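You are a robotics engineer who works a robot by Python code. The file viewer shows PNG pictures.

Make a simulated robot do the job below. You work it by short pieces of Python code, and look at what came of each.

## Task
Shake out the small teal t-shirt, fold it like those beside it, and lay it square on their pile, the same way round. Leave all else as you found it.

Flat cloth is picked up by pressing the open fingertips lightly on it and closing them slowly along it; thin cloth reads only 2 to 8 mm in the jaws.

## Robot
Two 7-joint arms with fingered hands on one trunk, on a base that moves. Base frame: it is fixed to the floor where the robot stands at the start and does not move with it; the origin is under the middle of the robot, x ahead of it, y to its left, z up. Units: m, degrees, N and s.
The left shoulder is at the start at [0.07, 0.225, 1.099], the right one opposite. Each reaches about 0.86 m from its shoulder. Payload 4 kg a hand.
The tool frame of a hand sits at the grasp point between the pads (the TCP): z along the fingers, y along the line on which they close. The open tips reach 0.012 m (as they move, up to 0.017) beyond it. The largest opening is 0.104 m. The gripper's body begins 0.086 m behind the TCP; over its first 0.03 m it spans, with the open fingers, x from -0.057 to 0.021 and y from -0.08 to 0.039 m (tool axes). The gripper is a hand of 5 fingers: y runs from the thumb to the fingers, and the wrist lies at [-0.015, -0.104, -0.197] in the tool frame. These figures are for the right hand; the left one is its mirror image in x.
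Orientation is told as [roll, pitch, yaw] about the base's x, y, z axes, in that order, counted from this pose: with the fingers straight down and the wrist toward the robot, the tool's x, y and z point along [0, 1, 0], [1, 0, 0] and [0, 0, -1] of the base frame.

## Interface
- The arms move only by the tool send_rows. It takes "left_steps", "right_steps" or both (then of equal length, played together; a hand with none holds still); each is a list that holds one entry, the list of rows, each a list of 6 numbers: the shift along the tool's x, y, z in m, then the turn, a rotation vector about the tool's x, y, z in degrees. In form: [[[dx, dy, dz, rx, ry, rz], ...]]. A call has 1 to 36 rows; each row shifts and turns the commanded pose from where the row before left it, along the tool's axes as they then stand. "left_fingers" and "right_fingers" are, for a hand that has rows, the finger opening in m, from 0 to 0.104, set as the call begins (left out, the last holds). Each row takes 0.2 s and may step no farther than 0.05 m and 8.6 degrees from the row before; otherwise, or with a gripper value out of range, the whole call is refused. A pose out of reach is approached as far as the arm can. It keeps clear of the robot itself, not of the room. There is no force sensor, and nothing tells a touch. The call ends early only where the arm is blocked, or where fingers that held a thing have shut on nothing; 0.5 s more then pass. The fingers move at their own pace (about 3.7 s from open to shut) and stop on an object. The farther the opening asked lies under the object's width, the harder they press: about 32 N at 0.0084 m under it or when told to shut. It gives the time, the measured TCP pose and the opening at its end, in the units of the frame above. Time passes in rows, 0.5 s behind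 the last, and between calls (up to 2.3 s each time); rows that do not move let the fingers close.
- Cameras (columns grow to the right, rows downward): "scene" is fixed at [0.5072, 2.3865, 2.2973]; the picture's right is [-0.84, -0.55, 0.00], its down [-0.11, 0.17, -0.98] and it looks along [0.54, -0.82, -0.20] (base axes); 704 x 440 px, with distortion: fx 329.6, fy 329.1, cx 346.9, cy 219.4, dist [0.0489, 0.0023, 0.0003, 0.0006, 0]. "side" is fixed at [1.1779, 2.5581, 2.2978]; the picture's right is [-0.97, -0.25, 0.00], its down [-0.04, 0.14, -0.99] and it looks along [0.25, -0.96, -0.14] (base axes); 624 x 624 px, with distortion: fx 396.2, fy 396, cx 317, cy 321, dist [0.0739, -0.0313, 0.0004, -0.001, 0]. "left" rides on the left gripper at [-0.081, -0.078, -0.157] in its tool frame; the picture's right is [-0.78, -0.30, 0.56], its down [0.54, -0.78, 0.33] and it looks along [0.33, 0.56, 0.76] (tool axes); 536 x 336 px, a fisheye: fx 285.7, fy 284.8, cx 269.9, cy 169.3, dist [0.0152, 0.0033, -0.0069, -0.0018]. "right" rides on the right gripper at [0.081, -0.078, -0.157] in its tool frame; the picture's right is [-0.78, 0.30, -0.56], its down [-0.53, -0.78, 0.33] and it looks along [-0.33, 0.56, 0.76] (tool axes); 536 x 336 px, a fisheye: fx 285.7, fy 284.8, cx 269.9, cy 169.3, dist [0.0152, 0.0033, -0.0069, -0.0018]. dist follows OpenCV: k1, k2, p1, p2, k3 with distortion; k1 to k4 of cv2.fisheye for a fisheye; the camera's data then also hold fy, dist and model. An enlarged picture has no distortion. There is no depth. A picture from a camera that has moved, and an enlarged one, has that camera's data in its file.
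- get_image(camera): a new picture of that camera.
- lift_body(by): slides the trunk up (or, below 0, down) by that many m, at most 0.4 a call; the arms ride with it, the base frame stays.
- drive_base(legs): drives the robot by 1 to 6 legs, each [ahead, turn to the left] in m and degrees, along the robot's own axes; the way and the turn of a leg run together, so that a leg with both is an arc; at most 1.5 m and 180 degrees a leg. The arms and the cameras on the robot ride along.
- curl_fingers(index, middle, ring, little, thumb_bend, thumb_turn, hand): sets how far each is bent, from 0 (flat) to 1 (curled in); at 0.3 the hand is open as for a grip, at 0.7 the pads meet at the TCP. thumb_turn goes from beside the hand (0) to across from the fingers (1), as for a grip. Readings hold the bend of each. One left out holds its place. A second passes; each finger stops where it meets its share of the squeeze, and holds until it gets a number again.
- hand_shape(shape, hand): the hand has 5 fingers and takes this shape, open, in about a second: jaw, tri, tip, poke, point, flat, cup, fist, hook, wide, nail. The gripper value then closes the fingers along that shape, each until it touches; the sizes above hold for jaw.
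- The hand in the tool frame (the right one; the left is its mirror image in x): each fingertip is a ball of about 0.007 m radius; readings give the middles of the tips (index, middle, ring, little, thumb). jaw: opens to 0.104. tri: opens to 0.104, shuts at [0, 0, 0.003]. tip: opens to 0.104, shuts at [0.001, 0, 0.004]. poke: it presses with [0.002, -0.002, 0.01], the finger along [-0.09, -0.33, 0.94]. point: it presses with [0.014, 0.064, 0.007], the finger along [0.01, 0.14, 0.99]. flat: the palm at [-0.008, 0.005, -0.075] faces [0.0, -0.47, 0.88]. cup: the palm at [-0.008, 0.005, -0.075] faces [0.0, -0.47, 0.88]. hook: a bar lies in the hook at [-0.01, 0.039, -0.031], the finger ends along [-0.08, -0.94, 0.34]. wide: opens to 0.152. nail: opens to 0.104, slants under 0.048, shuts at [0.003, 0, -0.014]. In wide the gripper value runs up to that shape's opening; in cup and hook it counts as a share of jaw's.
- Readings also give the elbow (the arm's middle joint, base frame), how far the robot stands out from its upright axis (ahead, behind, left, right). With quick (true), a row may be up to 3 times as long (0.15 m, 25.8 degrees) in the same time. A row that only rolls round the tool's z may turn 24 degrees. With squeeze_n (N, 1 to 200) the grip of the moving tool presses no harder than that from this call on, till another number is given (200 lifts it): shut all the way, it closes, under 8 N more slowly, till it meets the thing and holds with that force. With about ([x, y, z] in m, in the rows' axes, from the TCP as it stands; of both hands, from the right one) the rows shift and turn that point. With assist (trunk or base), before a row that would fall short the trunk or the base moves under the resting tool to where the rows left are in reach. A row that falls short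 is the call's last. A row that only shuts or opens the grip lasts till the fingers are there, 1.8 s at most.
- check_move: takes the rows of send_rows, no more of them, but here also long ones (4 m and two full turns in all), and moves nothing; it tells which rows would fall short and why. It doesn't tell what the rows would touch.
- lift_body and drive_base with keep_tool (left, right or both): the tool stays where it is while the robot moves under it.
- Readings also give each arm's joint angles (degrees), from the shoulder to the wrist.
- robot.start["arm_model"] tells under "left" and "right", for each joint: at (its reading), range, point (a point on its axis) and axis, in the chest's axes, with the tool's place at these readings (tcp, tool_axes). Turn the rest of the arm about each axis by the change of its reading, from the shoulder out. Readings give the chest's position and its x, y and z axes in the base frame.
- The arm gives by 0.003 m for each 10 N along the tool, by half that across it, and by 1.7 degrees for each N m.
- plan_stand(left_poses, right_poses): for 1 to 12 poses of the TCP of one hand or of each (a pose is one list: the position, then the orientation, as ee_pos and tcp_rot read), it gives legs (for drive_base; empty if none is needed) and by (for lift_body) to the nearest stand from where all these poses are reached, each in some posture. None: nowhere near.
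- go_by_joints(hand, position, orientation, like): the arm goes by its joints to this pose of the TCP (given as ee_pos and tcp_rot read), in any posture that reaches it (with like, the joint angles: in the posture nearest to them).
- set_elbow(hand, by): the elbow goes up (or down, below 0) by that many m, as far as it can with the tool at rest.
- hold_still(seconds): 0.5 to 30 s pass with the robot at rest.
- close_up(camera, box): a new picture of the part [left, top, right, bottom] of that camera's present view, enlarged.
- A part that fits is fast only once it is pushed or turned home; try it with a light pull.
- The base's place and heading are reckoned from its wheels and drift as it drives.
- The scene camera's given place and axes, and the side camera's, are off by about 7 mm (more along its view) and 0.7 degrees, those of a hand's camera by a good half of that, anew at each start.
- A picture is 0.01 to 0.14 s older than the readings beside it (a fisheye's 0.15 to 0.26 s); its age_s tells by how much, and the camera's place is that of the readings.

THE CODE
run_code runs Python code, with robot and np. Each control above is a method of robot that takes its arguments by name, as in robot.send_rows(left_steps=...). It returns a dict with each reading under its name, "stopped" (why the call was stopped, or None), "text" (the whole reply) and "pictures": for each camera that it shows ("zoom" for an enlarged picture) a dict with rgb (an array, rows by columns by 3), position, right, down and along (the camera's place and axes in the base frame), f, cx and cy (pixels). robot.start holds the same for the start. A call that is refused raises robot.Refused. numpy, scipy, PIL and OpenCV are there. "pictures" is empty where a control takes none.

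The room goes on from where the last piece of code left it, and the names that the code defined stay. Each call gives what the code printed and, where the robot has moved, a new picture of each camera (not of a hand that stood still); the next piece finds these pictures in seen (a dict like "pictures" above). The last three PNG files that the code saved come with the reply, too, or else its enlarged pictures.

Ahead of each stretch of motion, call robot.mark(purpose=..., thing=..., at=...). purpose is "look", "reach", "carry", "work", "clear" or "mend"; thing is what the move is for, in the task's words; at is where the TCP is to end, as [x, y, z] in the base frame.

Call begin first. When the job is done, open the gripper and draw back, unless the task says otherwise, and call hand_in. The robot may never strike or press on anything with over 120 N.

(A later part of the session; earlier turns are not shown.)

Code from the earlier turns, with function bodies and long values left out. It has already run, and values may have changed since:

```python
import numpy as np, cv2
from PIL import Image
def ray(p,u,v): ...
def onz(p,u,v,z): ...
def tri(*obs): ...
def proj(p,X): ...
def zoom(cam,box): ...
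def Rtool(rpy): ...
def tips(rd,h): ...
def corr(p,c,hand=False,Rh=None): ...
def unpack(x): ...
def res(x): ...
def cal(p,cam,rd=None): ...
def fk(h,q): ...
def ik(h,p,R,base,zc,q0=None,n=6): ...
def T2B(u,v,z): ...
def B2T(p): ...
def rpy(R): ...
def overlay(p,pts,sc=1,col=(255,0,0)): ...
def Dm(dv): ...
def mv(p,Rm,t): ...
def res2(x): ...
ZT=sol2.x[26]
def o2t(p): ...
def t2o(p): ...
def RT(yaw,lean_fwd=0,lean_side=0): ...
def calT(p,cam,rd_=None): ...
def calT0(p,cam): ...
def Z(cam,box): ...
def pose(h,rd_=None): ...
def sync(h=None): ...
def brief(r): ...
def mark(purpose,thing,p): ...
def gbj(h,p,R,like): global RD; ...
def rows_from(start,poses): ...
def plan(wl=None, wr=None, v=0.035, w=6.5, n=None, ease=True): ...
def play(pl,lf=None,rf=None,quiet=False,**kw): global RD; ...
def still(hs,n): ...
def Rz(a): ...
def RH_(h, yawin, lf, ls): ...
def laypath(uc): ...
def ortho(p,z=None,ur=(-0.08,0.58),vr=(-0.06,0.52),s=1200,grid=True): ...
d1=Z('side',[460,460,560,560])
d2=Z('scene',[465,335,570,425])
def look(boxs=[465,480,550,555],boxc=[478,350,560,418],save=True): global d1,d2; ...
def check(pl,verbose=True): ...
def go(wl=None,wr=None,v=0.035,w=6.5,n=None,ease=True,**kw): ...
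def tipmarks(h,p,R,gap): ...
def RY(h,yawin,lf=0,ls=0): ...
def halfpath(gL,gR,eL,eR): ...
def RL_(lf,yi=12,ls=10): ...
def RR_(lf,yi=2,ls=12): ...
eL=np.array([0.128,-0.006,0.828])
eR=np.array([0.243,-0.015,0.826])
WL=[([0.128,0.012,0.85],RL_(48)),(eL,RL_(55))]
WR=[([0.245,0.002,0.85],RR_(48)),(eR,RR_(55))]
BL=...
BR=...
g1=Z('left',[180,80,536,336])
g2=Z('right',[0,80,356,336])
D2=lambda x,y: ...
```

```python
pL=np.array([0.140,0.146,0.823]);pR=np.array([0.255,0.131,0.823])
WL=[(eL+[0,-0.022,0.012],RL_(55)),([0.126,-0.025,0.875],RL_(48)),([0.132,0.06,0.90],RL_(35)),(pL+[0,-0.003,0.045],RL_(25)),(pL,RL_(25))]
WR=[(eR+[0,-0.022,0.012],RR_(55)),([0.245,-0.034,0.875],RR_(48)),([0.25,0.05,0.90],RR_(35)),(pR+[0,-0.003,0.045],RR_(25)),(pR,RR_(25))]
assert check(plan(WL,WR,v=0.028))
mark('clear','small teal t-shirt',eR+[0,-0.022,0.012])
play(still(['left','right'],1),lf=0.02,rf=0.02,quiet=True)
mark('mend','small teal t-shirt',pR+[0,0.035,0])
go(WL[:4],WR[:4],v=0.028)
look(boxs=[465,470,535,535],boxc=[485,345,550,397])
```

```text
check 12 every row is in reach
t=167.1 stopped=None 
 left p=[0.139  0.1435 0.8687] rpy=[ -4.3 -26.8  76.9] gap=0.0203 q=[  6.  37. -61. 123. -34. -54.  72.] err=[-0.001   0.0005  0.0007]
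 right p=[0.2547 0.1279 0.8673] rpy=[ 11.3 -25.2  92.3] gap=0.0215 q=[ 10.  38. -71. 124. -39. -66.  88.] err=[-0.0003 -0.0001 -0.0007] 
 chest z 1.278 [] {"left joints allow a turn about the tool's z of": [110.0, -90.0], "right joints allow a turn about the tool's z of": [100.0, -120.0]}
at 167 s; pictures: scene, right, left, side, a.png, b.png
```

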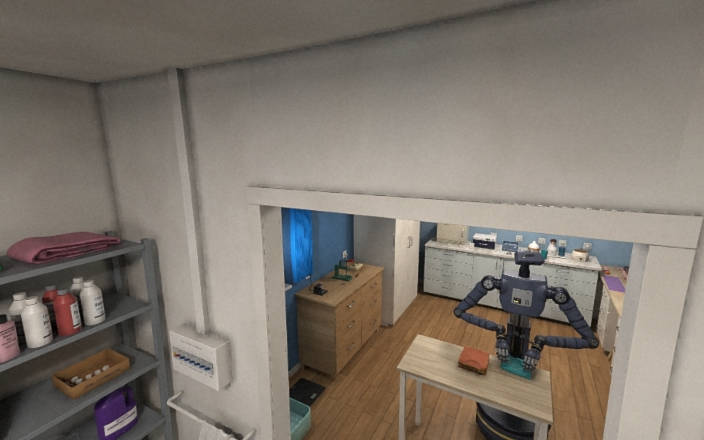

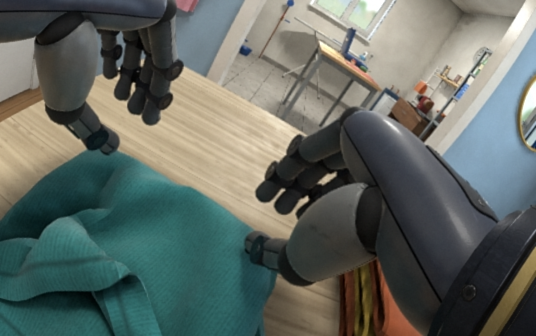

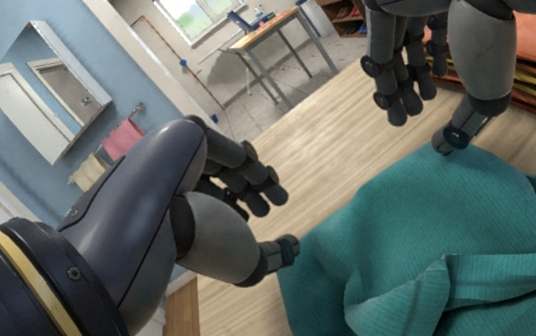

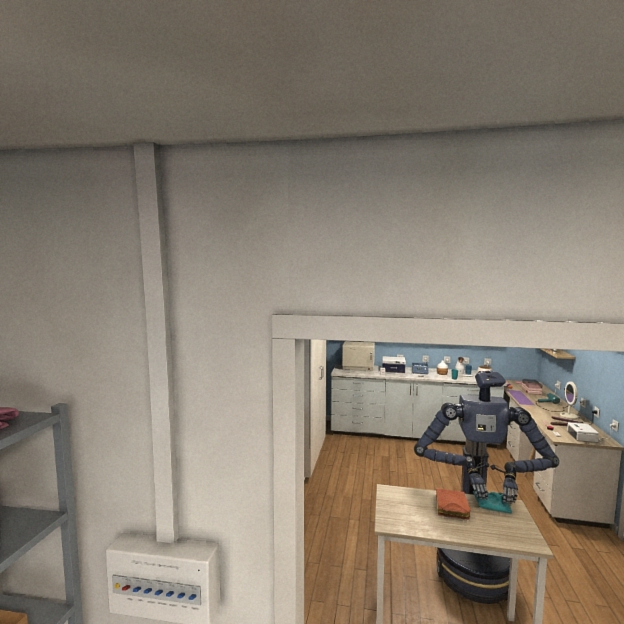

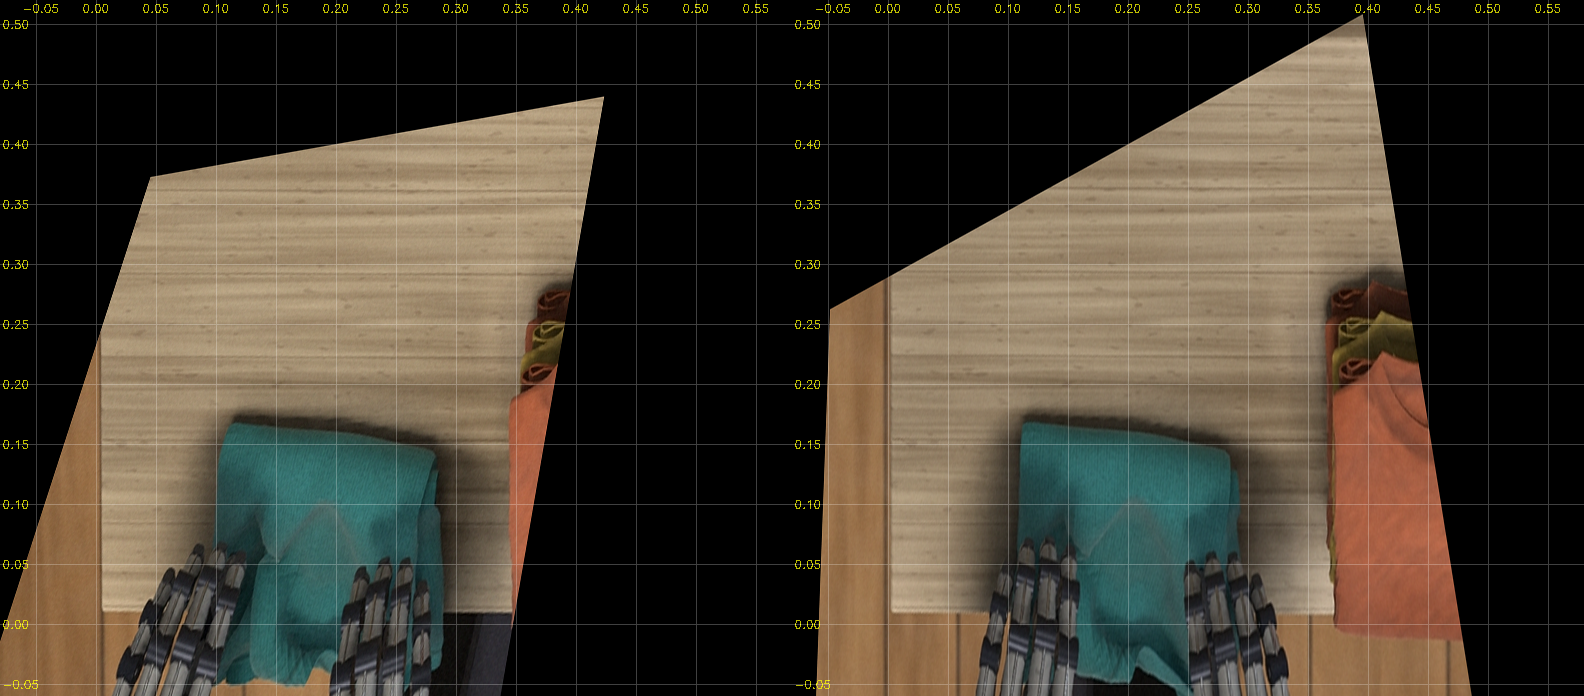

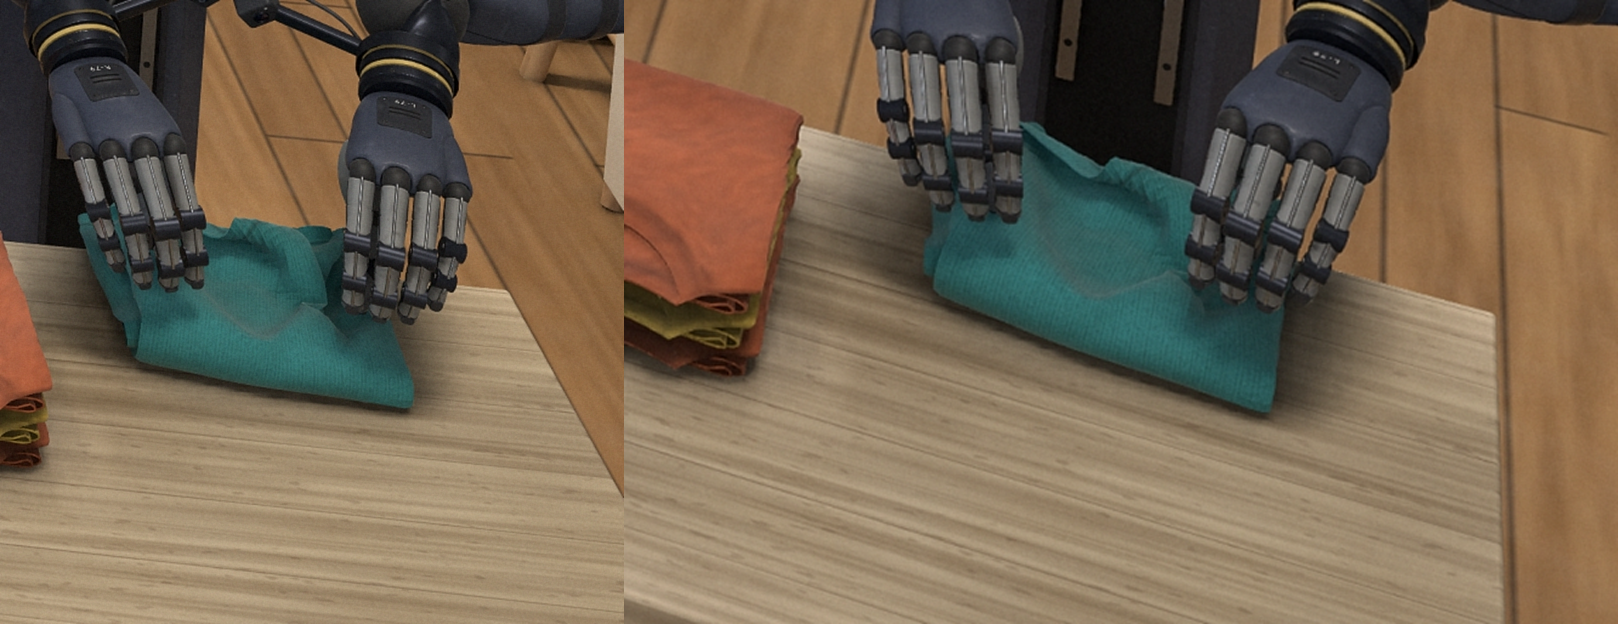

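```python
go([(pL,RL_(25))],[(pR,RR_(25))],v=0.016)
go([(pL+[0.001,0.025,0],RL_(25))],[(pR+[0.001,0.035,0],RR_(25))],v=0.01)
g1=Z('left',[200,120,536,336]);g2=Z('right',[0,120,336,336])
Image.fromarray(np.hstack([g1['rgb'],g2['rgb']])).save('c.png')
look(boxs=[465,470,535,535],boxc=[485,345,550,397])
```

```text
t=168.5 stopped=None 
 left p=[0.1395 0.1449 0.8257] rpy=[ -4.4 -27.   76.9] gap=0.0204 q=[  4.  36. -62. 115. -40. -48.  78.] err=[-0.0005 -0.0011  0.0027]
 right p=[0.2546 0.1289 0.8261] rpy=[ 11.5 -25.4  92.3] gap=0.0203 q=[  8.  36. -71. 116. -44. -61.  93.] err=[-0.0004 -0.0021  0.0031] 
 chest z 1.2779 [] {"left joints allow a turn about the tool's z of": [110.0, -90.0], "right joints allow a turn about the tool's z of": [100.0, -130.0]}
t=170.2 stopped=None 
 left p=[0.1408 0.1694 0.8263] rpy=[ -4.2 -26.7  76.7] gap=0.0227 q=[  7.  34. -61. 112. -36. -47.  76.] err=[-0.0002 -0.0016  0.0033]
 right p=[0.2549 0.1639 0.8279] rpy=[ 11.7 -25.3  92.2] gap=0.0198 q=[ 13.  35. -70. 113. -38. -58.  92.] err=[-0.0011 -0.0021  0.0049] 
 chest z 1.2784 [] {"left joints allow a turn about the tool's z of": [320.0, -90.0], "right joints allow a turn about the tool's z of": [100.0, -320.0]}
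at 170 s; pictures: scene, right, left, side, c.png, a.png, b.png
```

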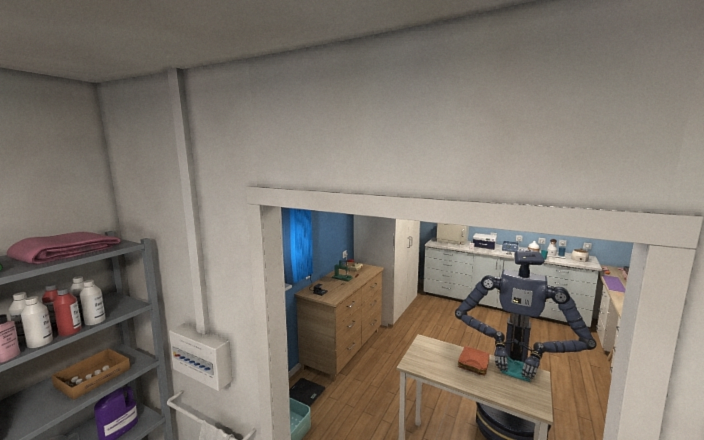

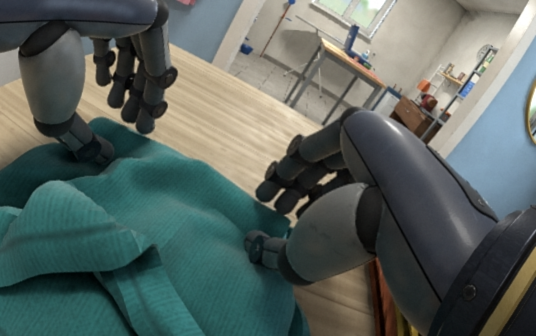

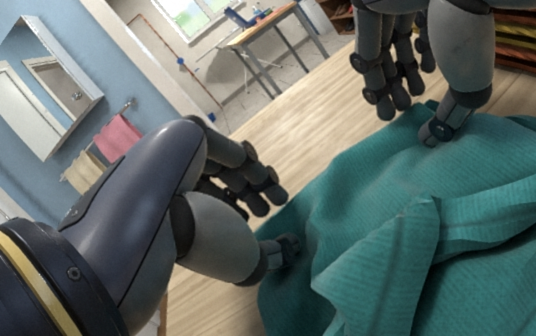

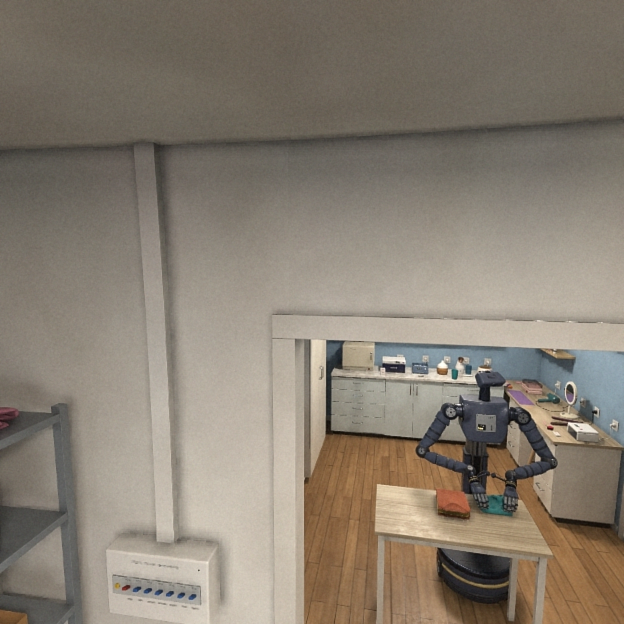

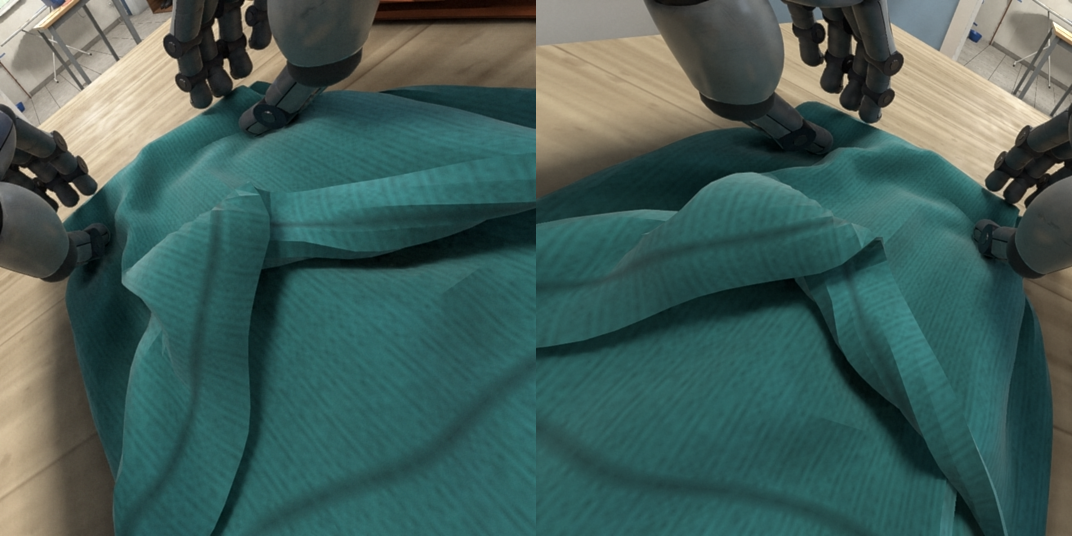

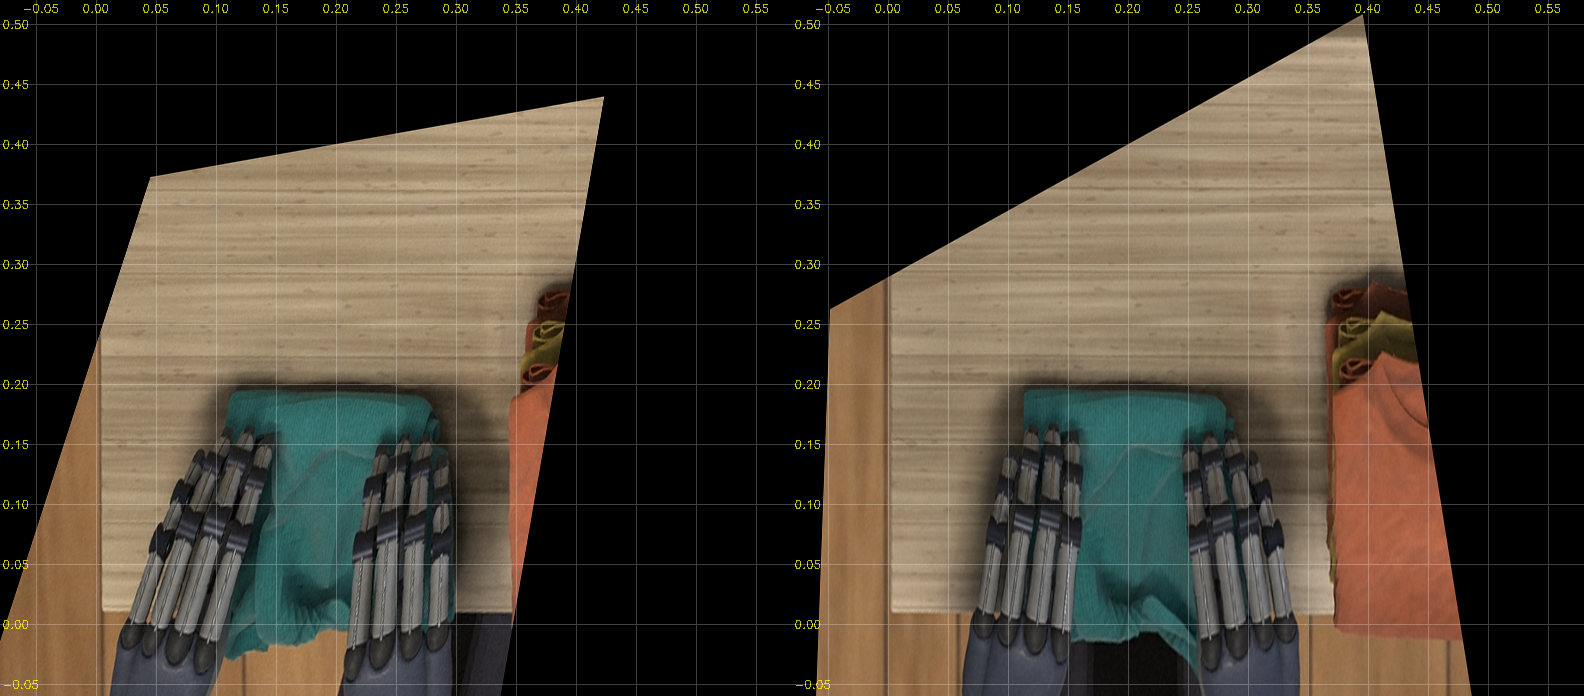

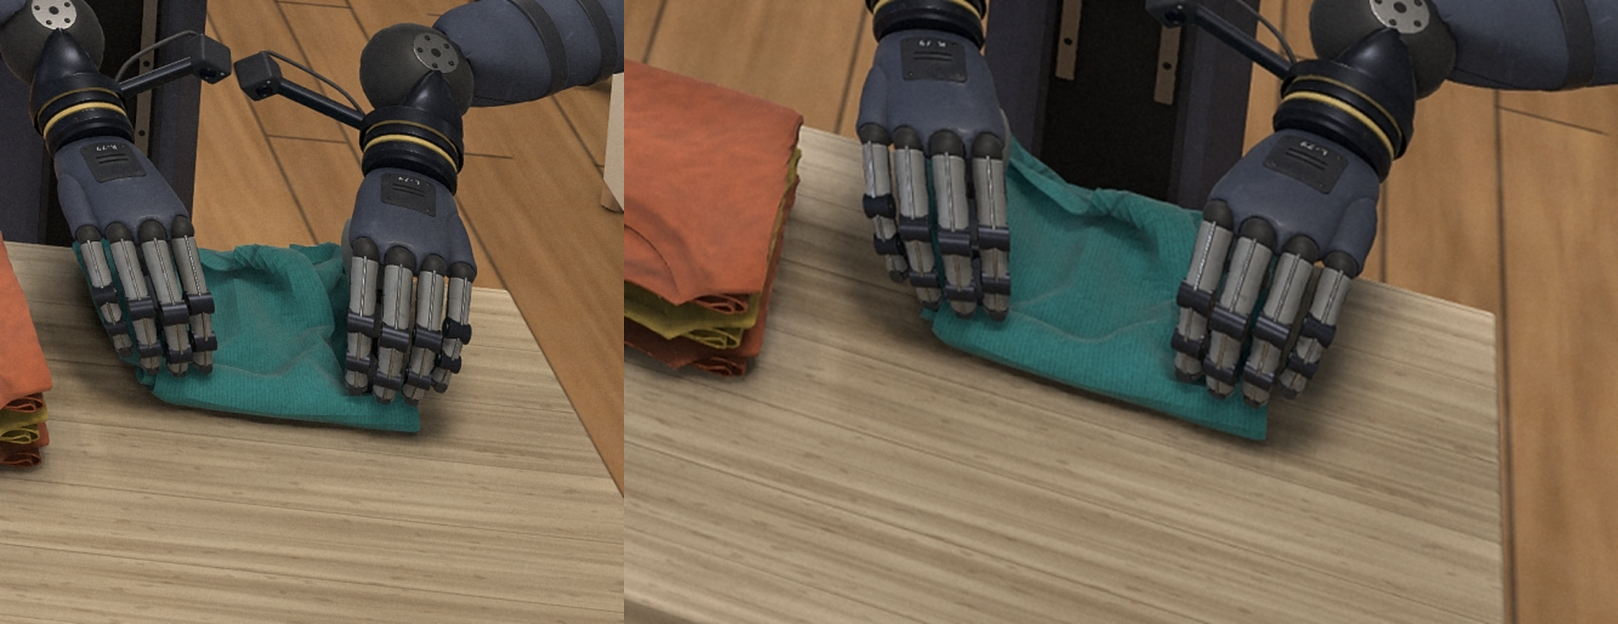

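```python
mark('reach','small teal t-shirt',[0.25,0.0,0.815])
WL=[([0.138,0.155,0.87],RL_(26)),([0.13,0.05,0.905],RL_(38)),([0.124,-0.045,0.885],RL_(52)),([0.122,-0.07,0.835],RL_(58))]
WR=[([0.255,0.15,0.87],RR_(26)),([0.254,0.045,0.905],RR_(38)),([0.252,-0.045,0.885],RR_(52)),([0.252,-0.07,0.835],RR_(58))]
pl=plan(WL,WR,v=0.03);assert check(pl)
play({h:pl[h][:2] for h in pl},quiet=True)
play({h:pl[h][2:] for h in pl},lf=0.075,rf=0.075)
g1=Z('left',[200,80,500,336]);g2=Z('right',[36,80,336,336])
Image.fromarray(np.hstack([g1['rgb'],g2['rgb']])).save('c.png')
look(boxs=[465,470,535,535],boxc=[485,345,550,397])
```

```text
check 12 every row is in reach
t=173.6 stopped=None 
 left p=[ 0.1214 -0.0705  0.8356] rpy=[  9.4 -58.3  67.2] gap=0.0742 q=[ -20.   38.  -78.  100. -119.  -78.  117.] err=[-0.0006 -0.0005  0.0006]
 right p=[ 0.2517 -0.0703  0.8349] rpy=[  9.1 -58.3  93.8] gap=0.0770 q=[ -12.   32.  -91.   96. -110.  -89.  120.] err=[-0.0003 -0.0003 -0.0001] 
 chest z 1.2786 [] {"left joints allow a turn about the tool's z of": [80.0, -20.0], "right joints allow a turn about the tool's z of": [0.0, -200.0]}
at 174 s; pictures: scene, right, left, side, c.png, a.png, b.png
```

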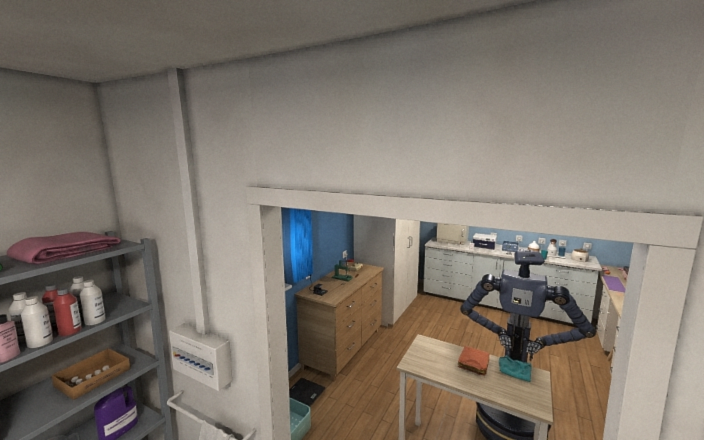

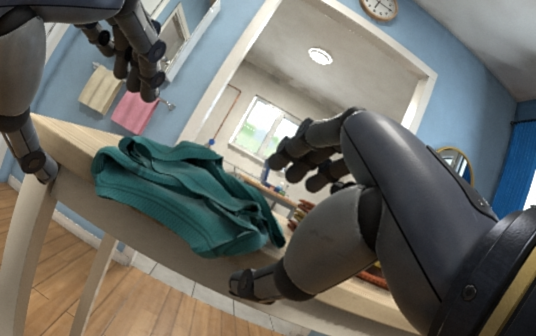

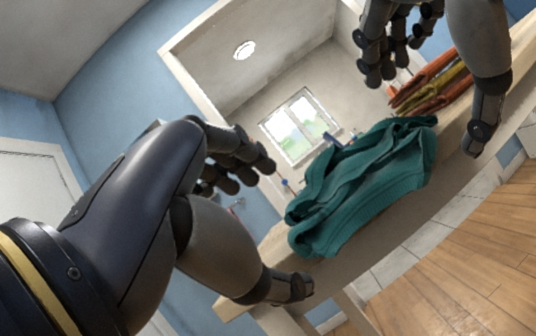

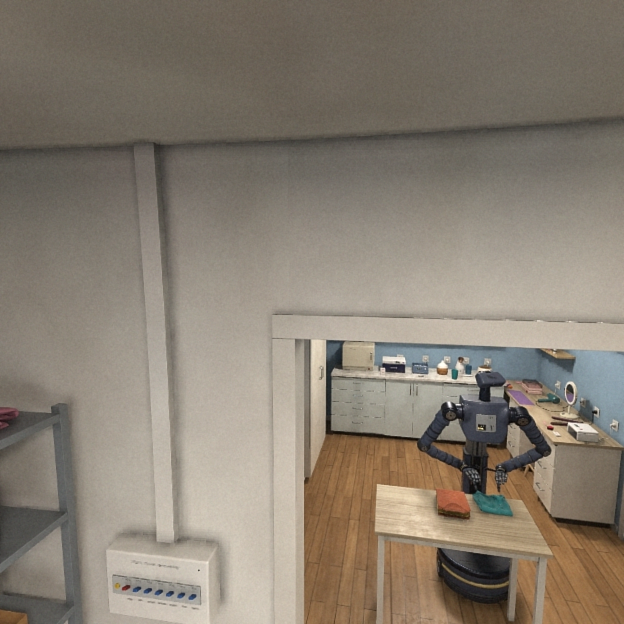

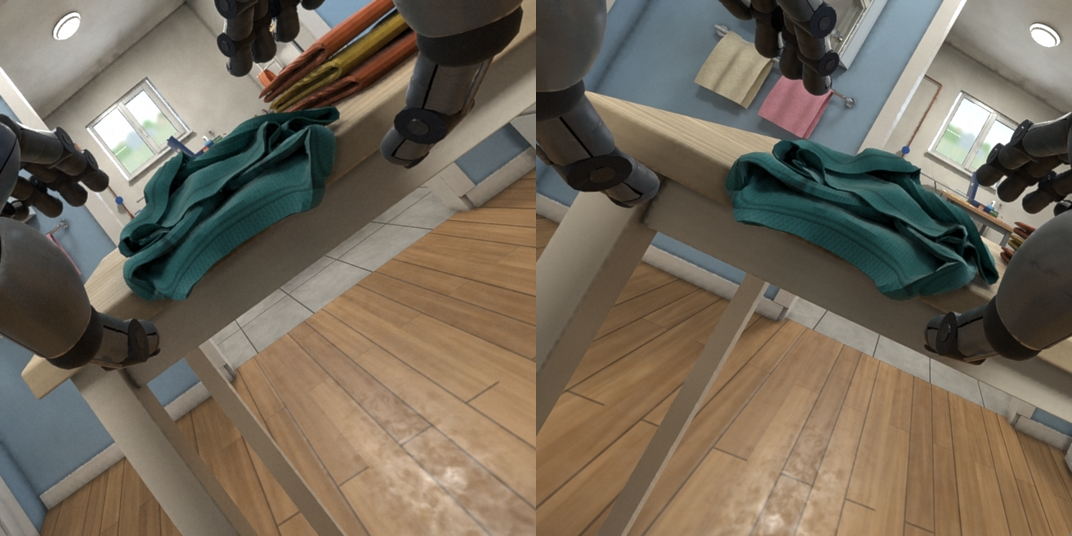

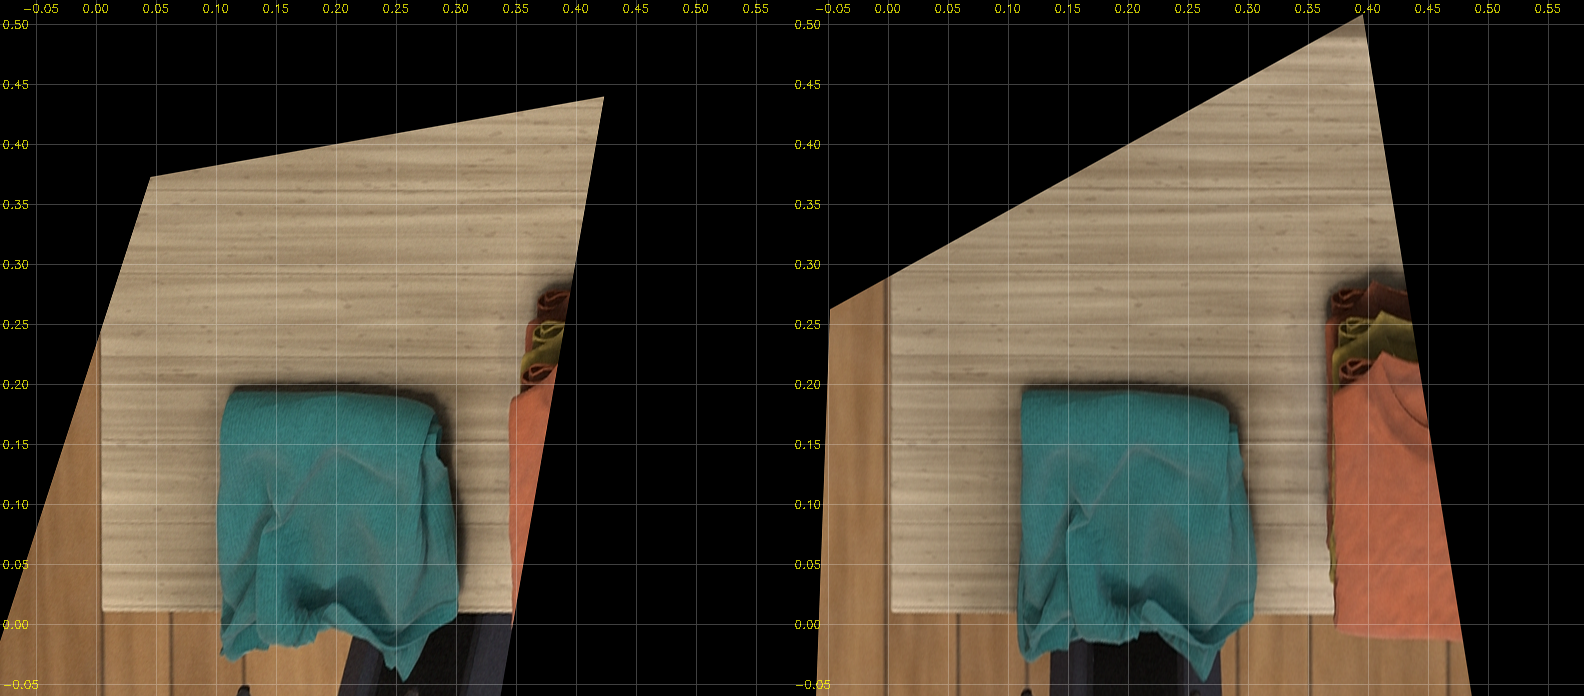

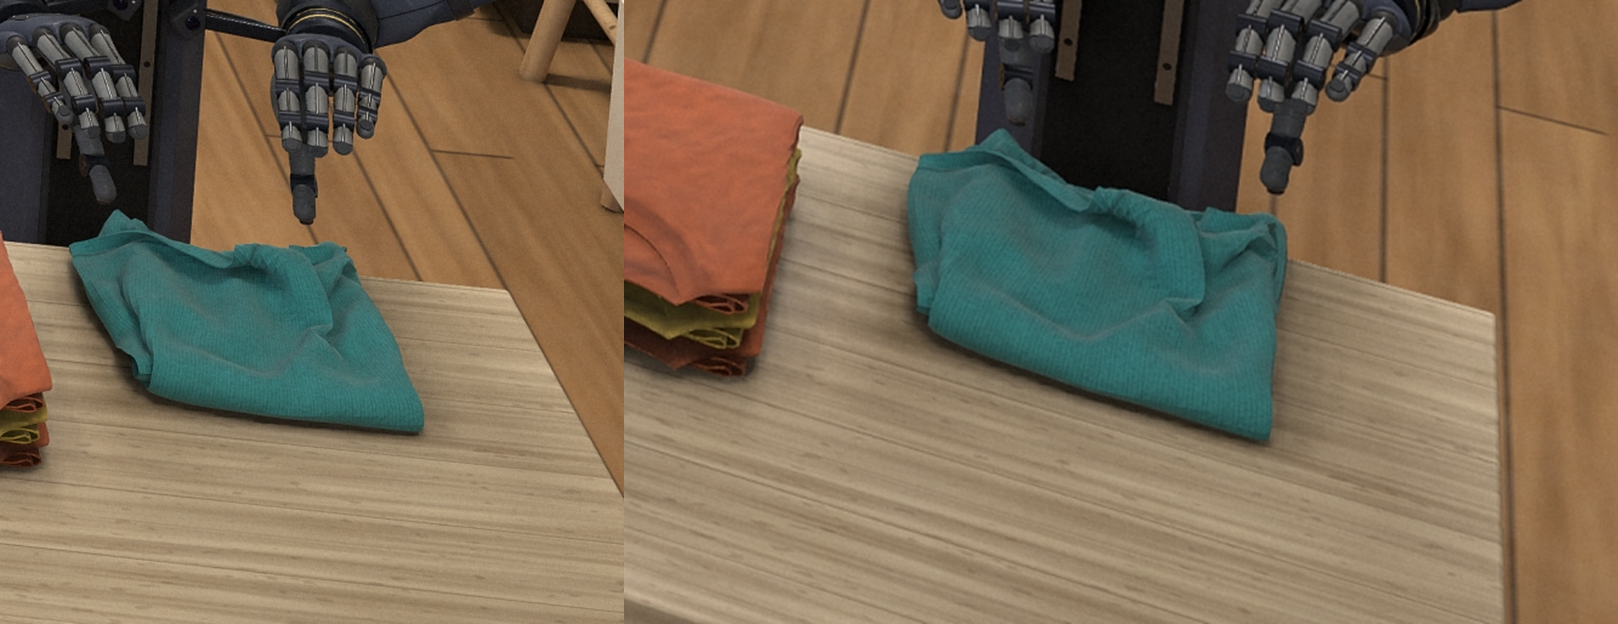

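```python
g1=Z('left',[275,105,445,270]);g2=Z('right',[85,110,295,280])
Image.fromarray(np.hstack([g1['rgb'],g2['rgb']])).save('c.png')
# rectified end views on the plane v=-0.01
def endview(p,v0,ur=(0.07,0.33),zr=(0.75,0.88),s=3500):
    us=np.arange(ur[0],ur[1],1/s);zs=np.arange(zr[1],zr[0],-1/s);U,Zz=np.meshgrid(us,zs)
    uv=proj(p,np.stack([U.ravel(),np.full(U.size,v0),Zz.ravel()],1)).astype(np.float32)
    im=cv2.remap(p['rgb'],uv[:,0].reshape(U.shape),uv[:,1].reshape(U.shape),cv2.INTER_CUBIC)
    im=np.clip(255*(im/255.)**0.7,0,255).astype(np.uint8)
    for u in np.arange(np.ceil(ur[0]/0.02)*0.02,ur[1],0.02):cv2.putText(im,'|%.2f'%u,(int((u-ur[0])*s),12),0,0.4,(255,255,0),1)
    for z in np.arange(np.ceil(zr[0]/0.02)*0.02,zr[1],0.02):cv2.putText(im,'_%.2f'%z,(0,int((zr[1]-z)*s)),0,0.4,(255,255,0),1)
    return im
Image.fromarray(np.vstack([endview(g1,-0.01),endview(g2,-0.01)])).save('a.png')
```

```text
at 174 s; pictures: c.png, a.png
```

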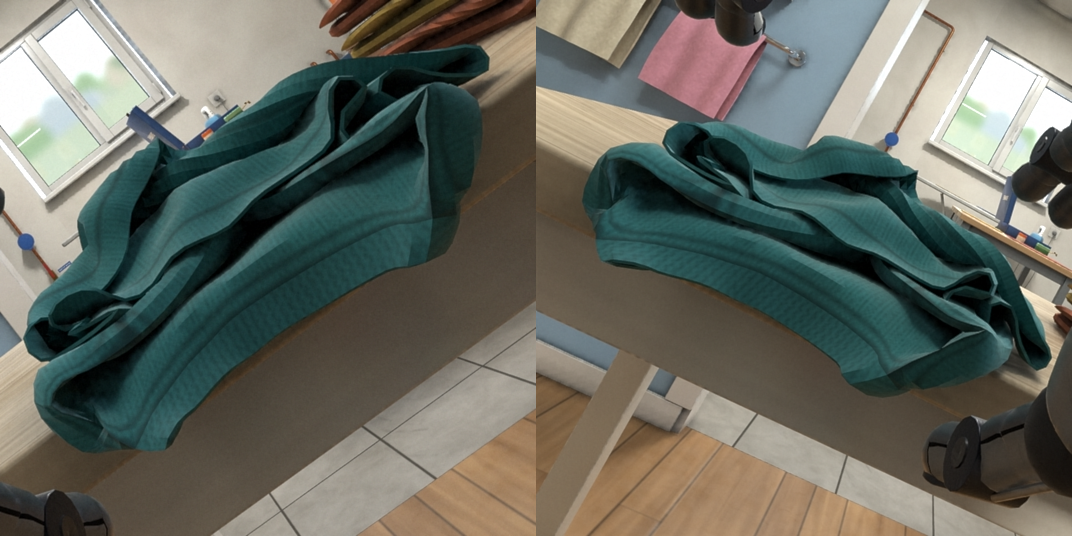

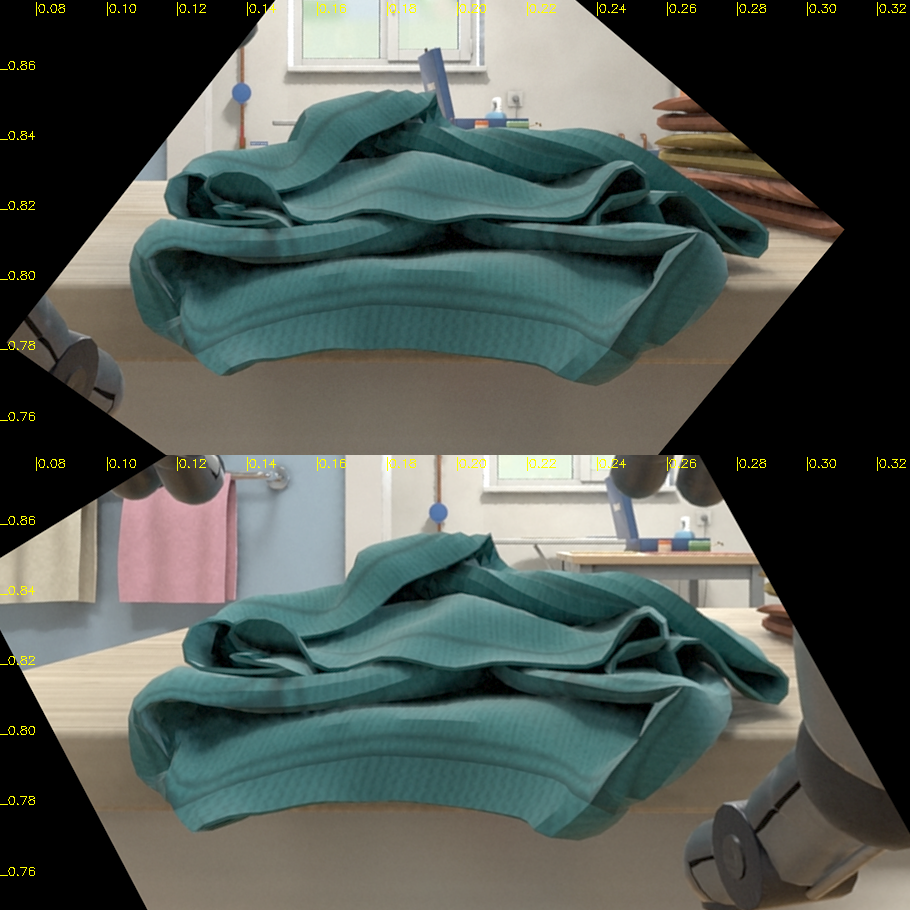

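```python
for n,a,b in [('neckL',(165,447),(68,260)),('neckR',(412,266),(316,384)),('hemL',(35,357),(129,143)),('hemLflap',(130,300),(216,182)),('hemRback',(350,80),(454,272)),('hemRloop',(489,62),(512,360)),('shL',(50,388),(80,160)),('shR',(425,88),(436,335)),('lip',(157,140),(381,172)),('hemmid',(215,232),(290,250))]:
    print(n,tri((g1,*a),(g2,*b)))
print(onz(calT(seen['left'],'left'),211,309,ZT))
```

```text
neckL (array([ 0.1355, -0.0366,  0.7813]), [0.0006334927245770898, 0.0006334927245770585])
neckR (array([ 0.2276, -0.018 ,  0.7744]), [0.00036481665758462706, 0.00036481665758455545])
hemL (array([0.1138, 0.0166, 0.8185]), [0.000725087633647007, 0.0007250876336471919])
hemLflap (array([0.1536, 0.0087, 0.8182]), [0.002846184752966005, 0.0028461847529659724])
hemRback (array([0.2585, 0.0057, 0.8318]), [0.0025874709983699598, 0.0025874709983699047])
hemRloop (array([0.308 , 0.0285, 0.8055]), [0.0027790259954466293, 0.002779025995446664])
shL (array([ 0.1176, -0.0238,  0.8113]), [0.000944658243935523, 0.0009446582439357642])
shR (array([ 0.2549, -0.0409,  0.8164]), [0.000915830995986513, 0.0009158309959864256])
lip (array([0.2089, 0.0888, 0.8575]), [0.0003463327223557303, 0.00034633272235573353])
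hemmid (array([0.1922, 0.0035, 0.8138]), [0.0029272052697573176, 0.0029272052697571277])
[ 0.0013 -0.0048  0.7975]
at 174 s; pictures: none, as the robot has not moved
```

```python
gL=np.array([0.130,0.024,0.836]);gR=np.array([0.263,0.021,0.836])
RgL=RL_(25,10,8);RgR=RR_(25,2,8)
WL=[([0.125,-0.035,0.868],RL_(44)),(gL+[0,-0.004,0.028],RL_(28,10,8)),(gL,RgL)]
WR=[([0.257,-0.035,0.868],RR_(44)),(gR+[0,-0.004,0.028],RR_(28,2,8)),(gR,RgR)]
UL=[([0.13,0.035,0.87],RL_(25,10,8)),([0.13,0.065,0.94],RL_(22,10,8)),([0.13,0.085,0.985],RL_(20,10,8)),([0.128,0.035,0.95],RL_(32)),([0.126,-0.007,0.895],RL_(45)),([0.125,-0.022,0.83],RL_(55))]
UR=[(p+[0.128,-0.005,0],RR_(a)) for (p,_),a in zip([(np.array(p),R) for p,R in UL],[25,22,20,32,45,55])]
check(plan(WL+UL,WR+UR,v=0.025))
```

```text
check 22 left hand would fall short: row 11, 12, 13 (row 11: the arm would meet the robot's body; short by 0.014 m and 1.0 degrees; another posture of the arm reaches the last pose; with assist the robot looks for a place from which the rows are in reach)
right hand would fall short: row 11, 12, 13 (row 11: the arm would meet the robot's body; short by 0.013 m and 0.0 degrees; another posture of the arm reaches the last pose; with assist the robot looks for a place from which the rows are in reach)
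at 174 s; pictures: scene, side
```

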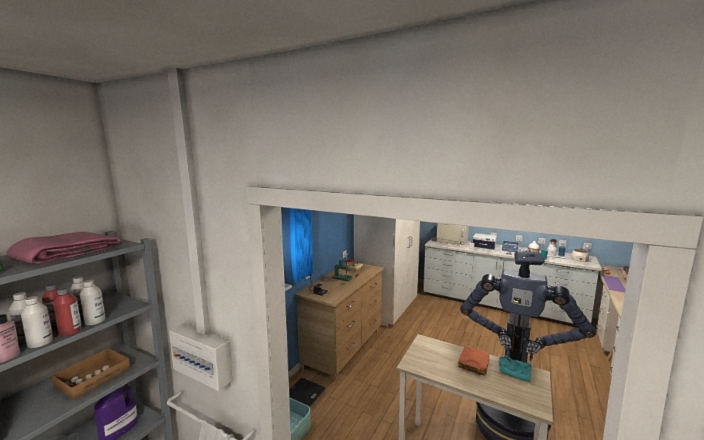

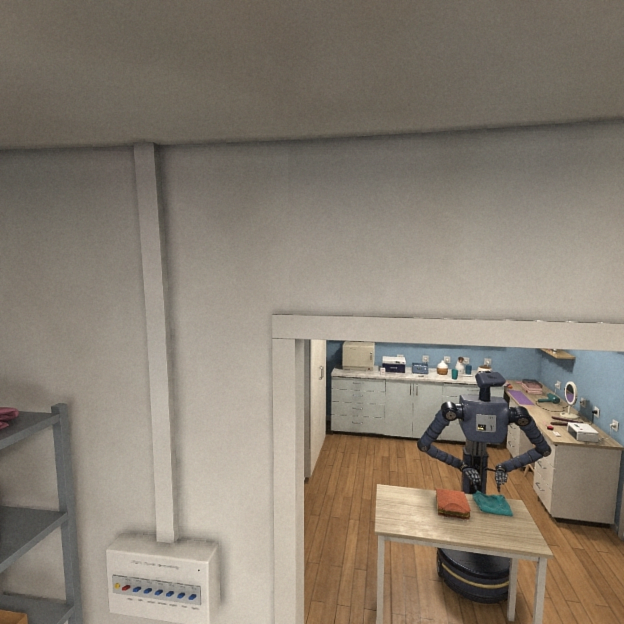

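```python
mark('mend','small teal t-shirt',gR)
RD=robot.lift_body(by=0.085);sync()
WL=[(gL+[0,-0.01,0.04],RL_(32,10,8)),(gL,RgL)];WR=[(gR+[0,-0.01,0.04],RR_(32,2,8)),(gR,RgR)]
check(plan(WL+UL,WR+UR,v=0.025))
go(WL,WR,v=0.022,lf=0.045,rf=0.045)
g1=Z('left',[200,100,480,336]);g2=Z('right',[56,100,336,336])
Image.fromarray(np.hstack([g1['rgb'],g2['rgb']])).save('c.png')
```

```text
check 22 every row is in reach
t=177.3 stopped=None 
 left p=[0.1294 0.023  0.8359] rpy=[ -3.3 -25.9  79.2] gap=0.0455 q=[-13.  35. -65. 108. -69. -50.  97.] err=[-0.0006 -0.001  -0.0001]
 right p=[0.2639 0.0207 0.8367] rpy=[  7.3 -25.6  92. ] gap=0.0452 q=[ -4.  34. -79. 106. -65. -67. 106.] err=[ 0.0009 -0.0003  0.0007] 
 chest z 1.3635 [] {"left joints allow a turn about the tool's z of": [130.0, -100.0], "right joints allow a turn about the tool's z of": [120.0, -140.0]}
at 177 s; pictures: scene, right, left, side, c.png
```

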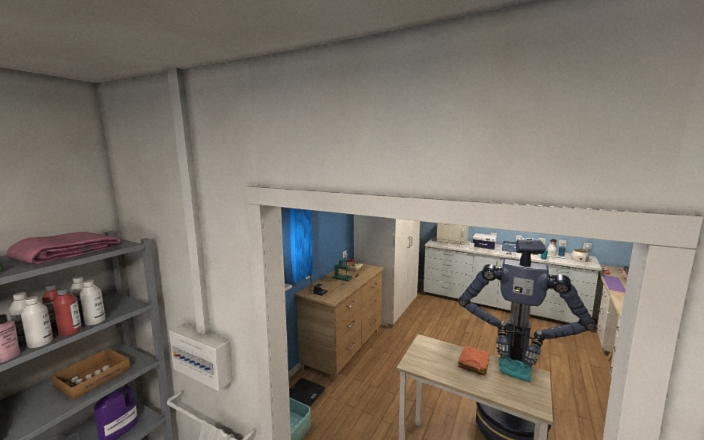

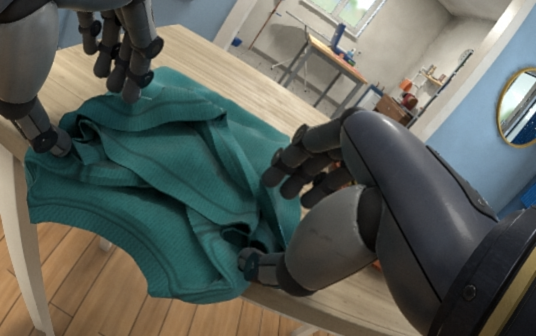

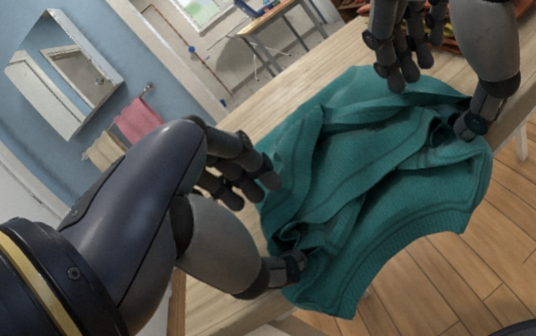

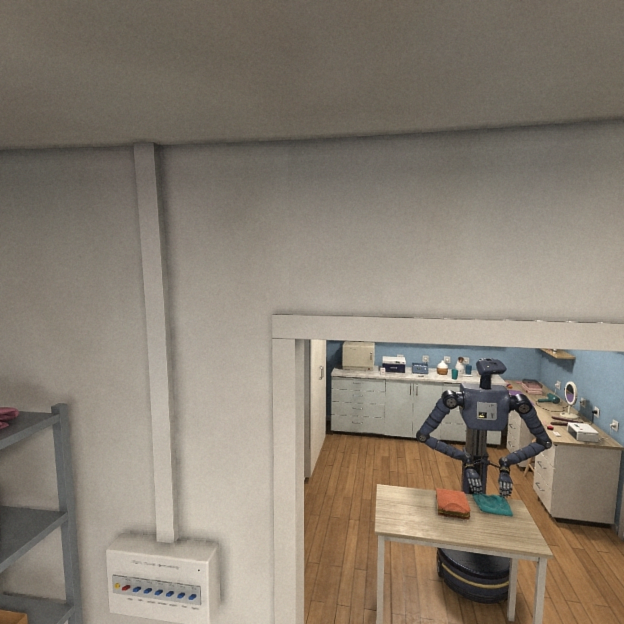

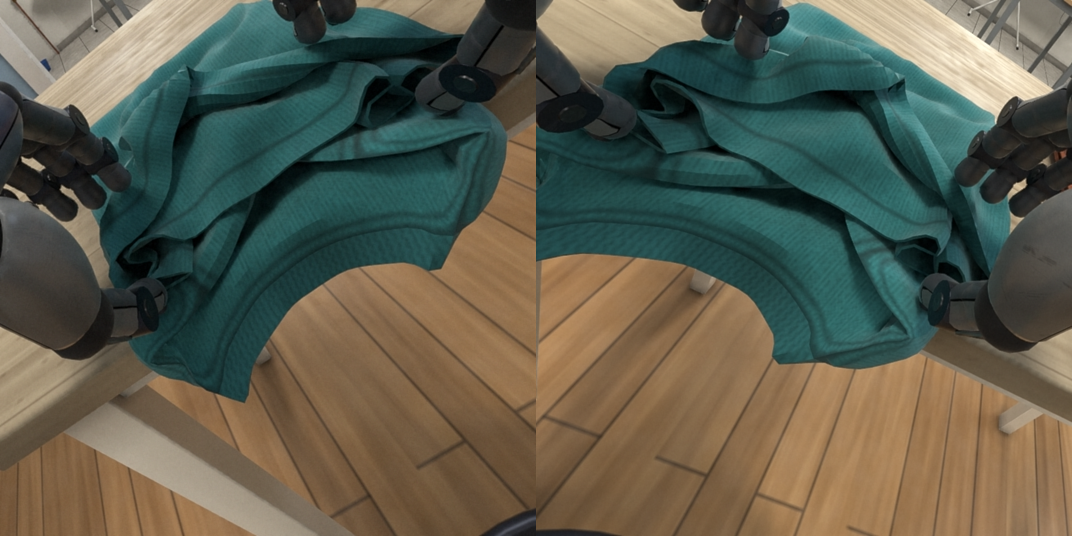

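```python
gL2=np.array([0.130,0.026,0.8245]);gR2=np.array([0.259,0.023,0.825])
pl=plan([(gL2,RgL)],[(gR2,RgR)],n=8,ease=False)
play(pl,lf=0.0,rf=0.0)
print(RD['left_fingertips'],RD['right_fingertips'])
go(UL[:1],UR[:1],v=0.016)
g1=Z('left',[200,100,480,336]);g2=Z('right',[56,100,336,336])
Image.fromarray(np.hstack([g1['rgb'],g2['rgb']])).save('c.png')
look(boxs=[465,470,535,535],boxc=[485,345,550,397])
```

```text
t=179.3 stopped=None 
 left p=[0.1292 0.0257 0.825 ] rpy=[ -3.3 -26.   79.1] gap=0.0016 q=[-13.  34. -65. 105. -70. -50.  99.] err=[-0.0008 -0.0003  0.0005]
 right p=[0.2597 0.0232 0.8259] rpy=[  7.2 -25.6  92. ] gap=0.0000 q=[ -3.  33. -79. 104. -65. -66. 107.] err=[0.0007 0.0002 0.0009] 
 chest z 1.3635 [] {"left joints allow a turn about the tool's z of": [120.0, -100.0], "right joints allow a turn about the tool's z of": [120.0, -130.0]}
[[-0.0058, 0.0072, 0.0041], [0.011, 0.0035, 0.0056], [0.0273, -0.0004, 0.0013], [0.0434, 0.0032, -0.0126], [0.0001, -0.012, 0.0034]] [[0.0058, 0.0045, 0.0055], [-0.0107, 0.0011, 0.005], [-0.0284, -0.0002, 0.0003], [-0.0422, 0.0035, -0.0123], [-0.0003, -0.0069, 0.0042]]
t=180.8 stopped=None 
 left p=[0.1298 0.0349 0.8697] rpy=[ -3.3 -26.   79.1] gap=0.0000 q=[-12.  37. -65. 115. -63. -52.  90.] err=[-0.0002 -0.0001 -0.0003]
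 right p=[0.259  0.0294 0.8705] rpy=[ 11.1 -25.5  92. ] gap=0.0000 q=[ -2.  37. -79. 114. -62. -66. 104.] err=[ 0.001  -0.0006  0.0005] 
 chest z 1.3638 [] {"left joints allow a turn about the tool's z of": [130.0, -100.0], "right joints allow a turn about the tool's z of": [120.0, -130.0]}
at 181 s; pictures: scene, right, left, side, c.png, a.png, b.png
```

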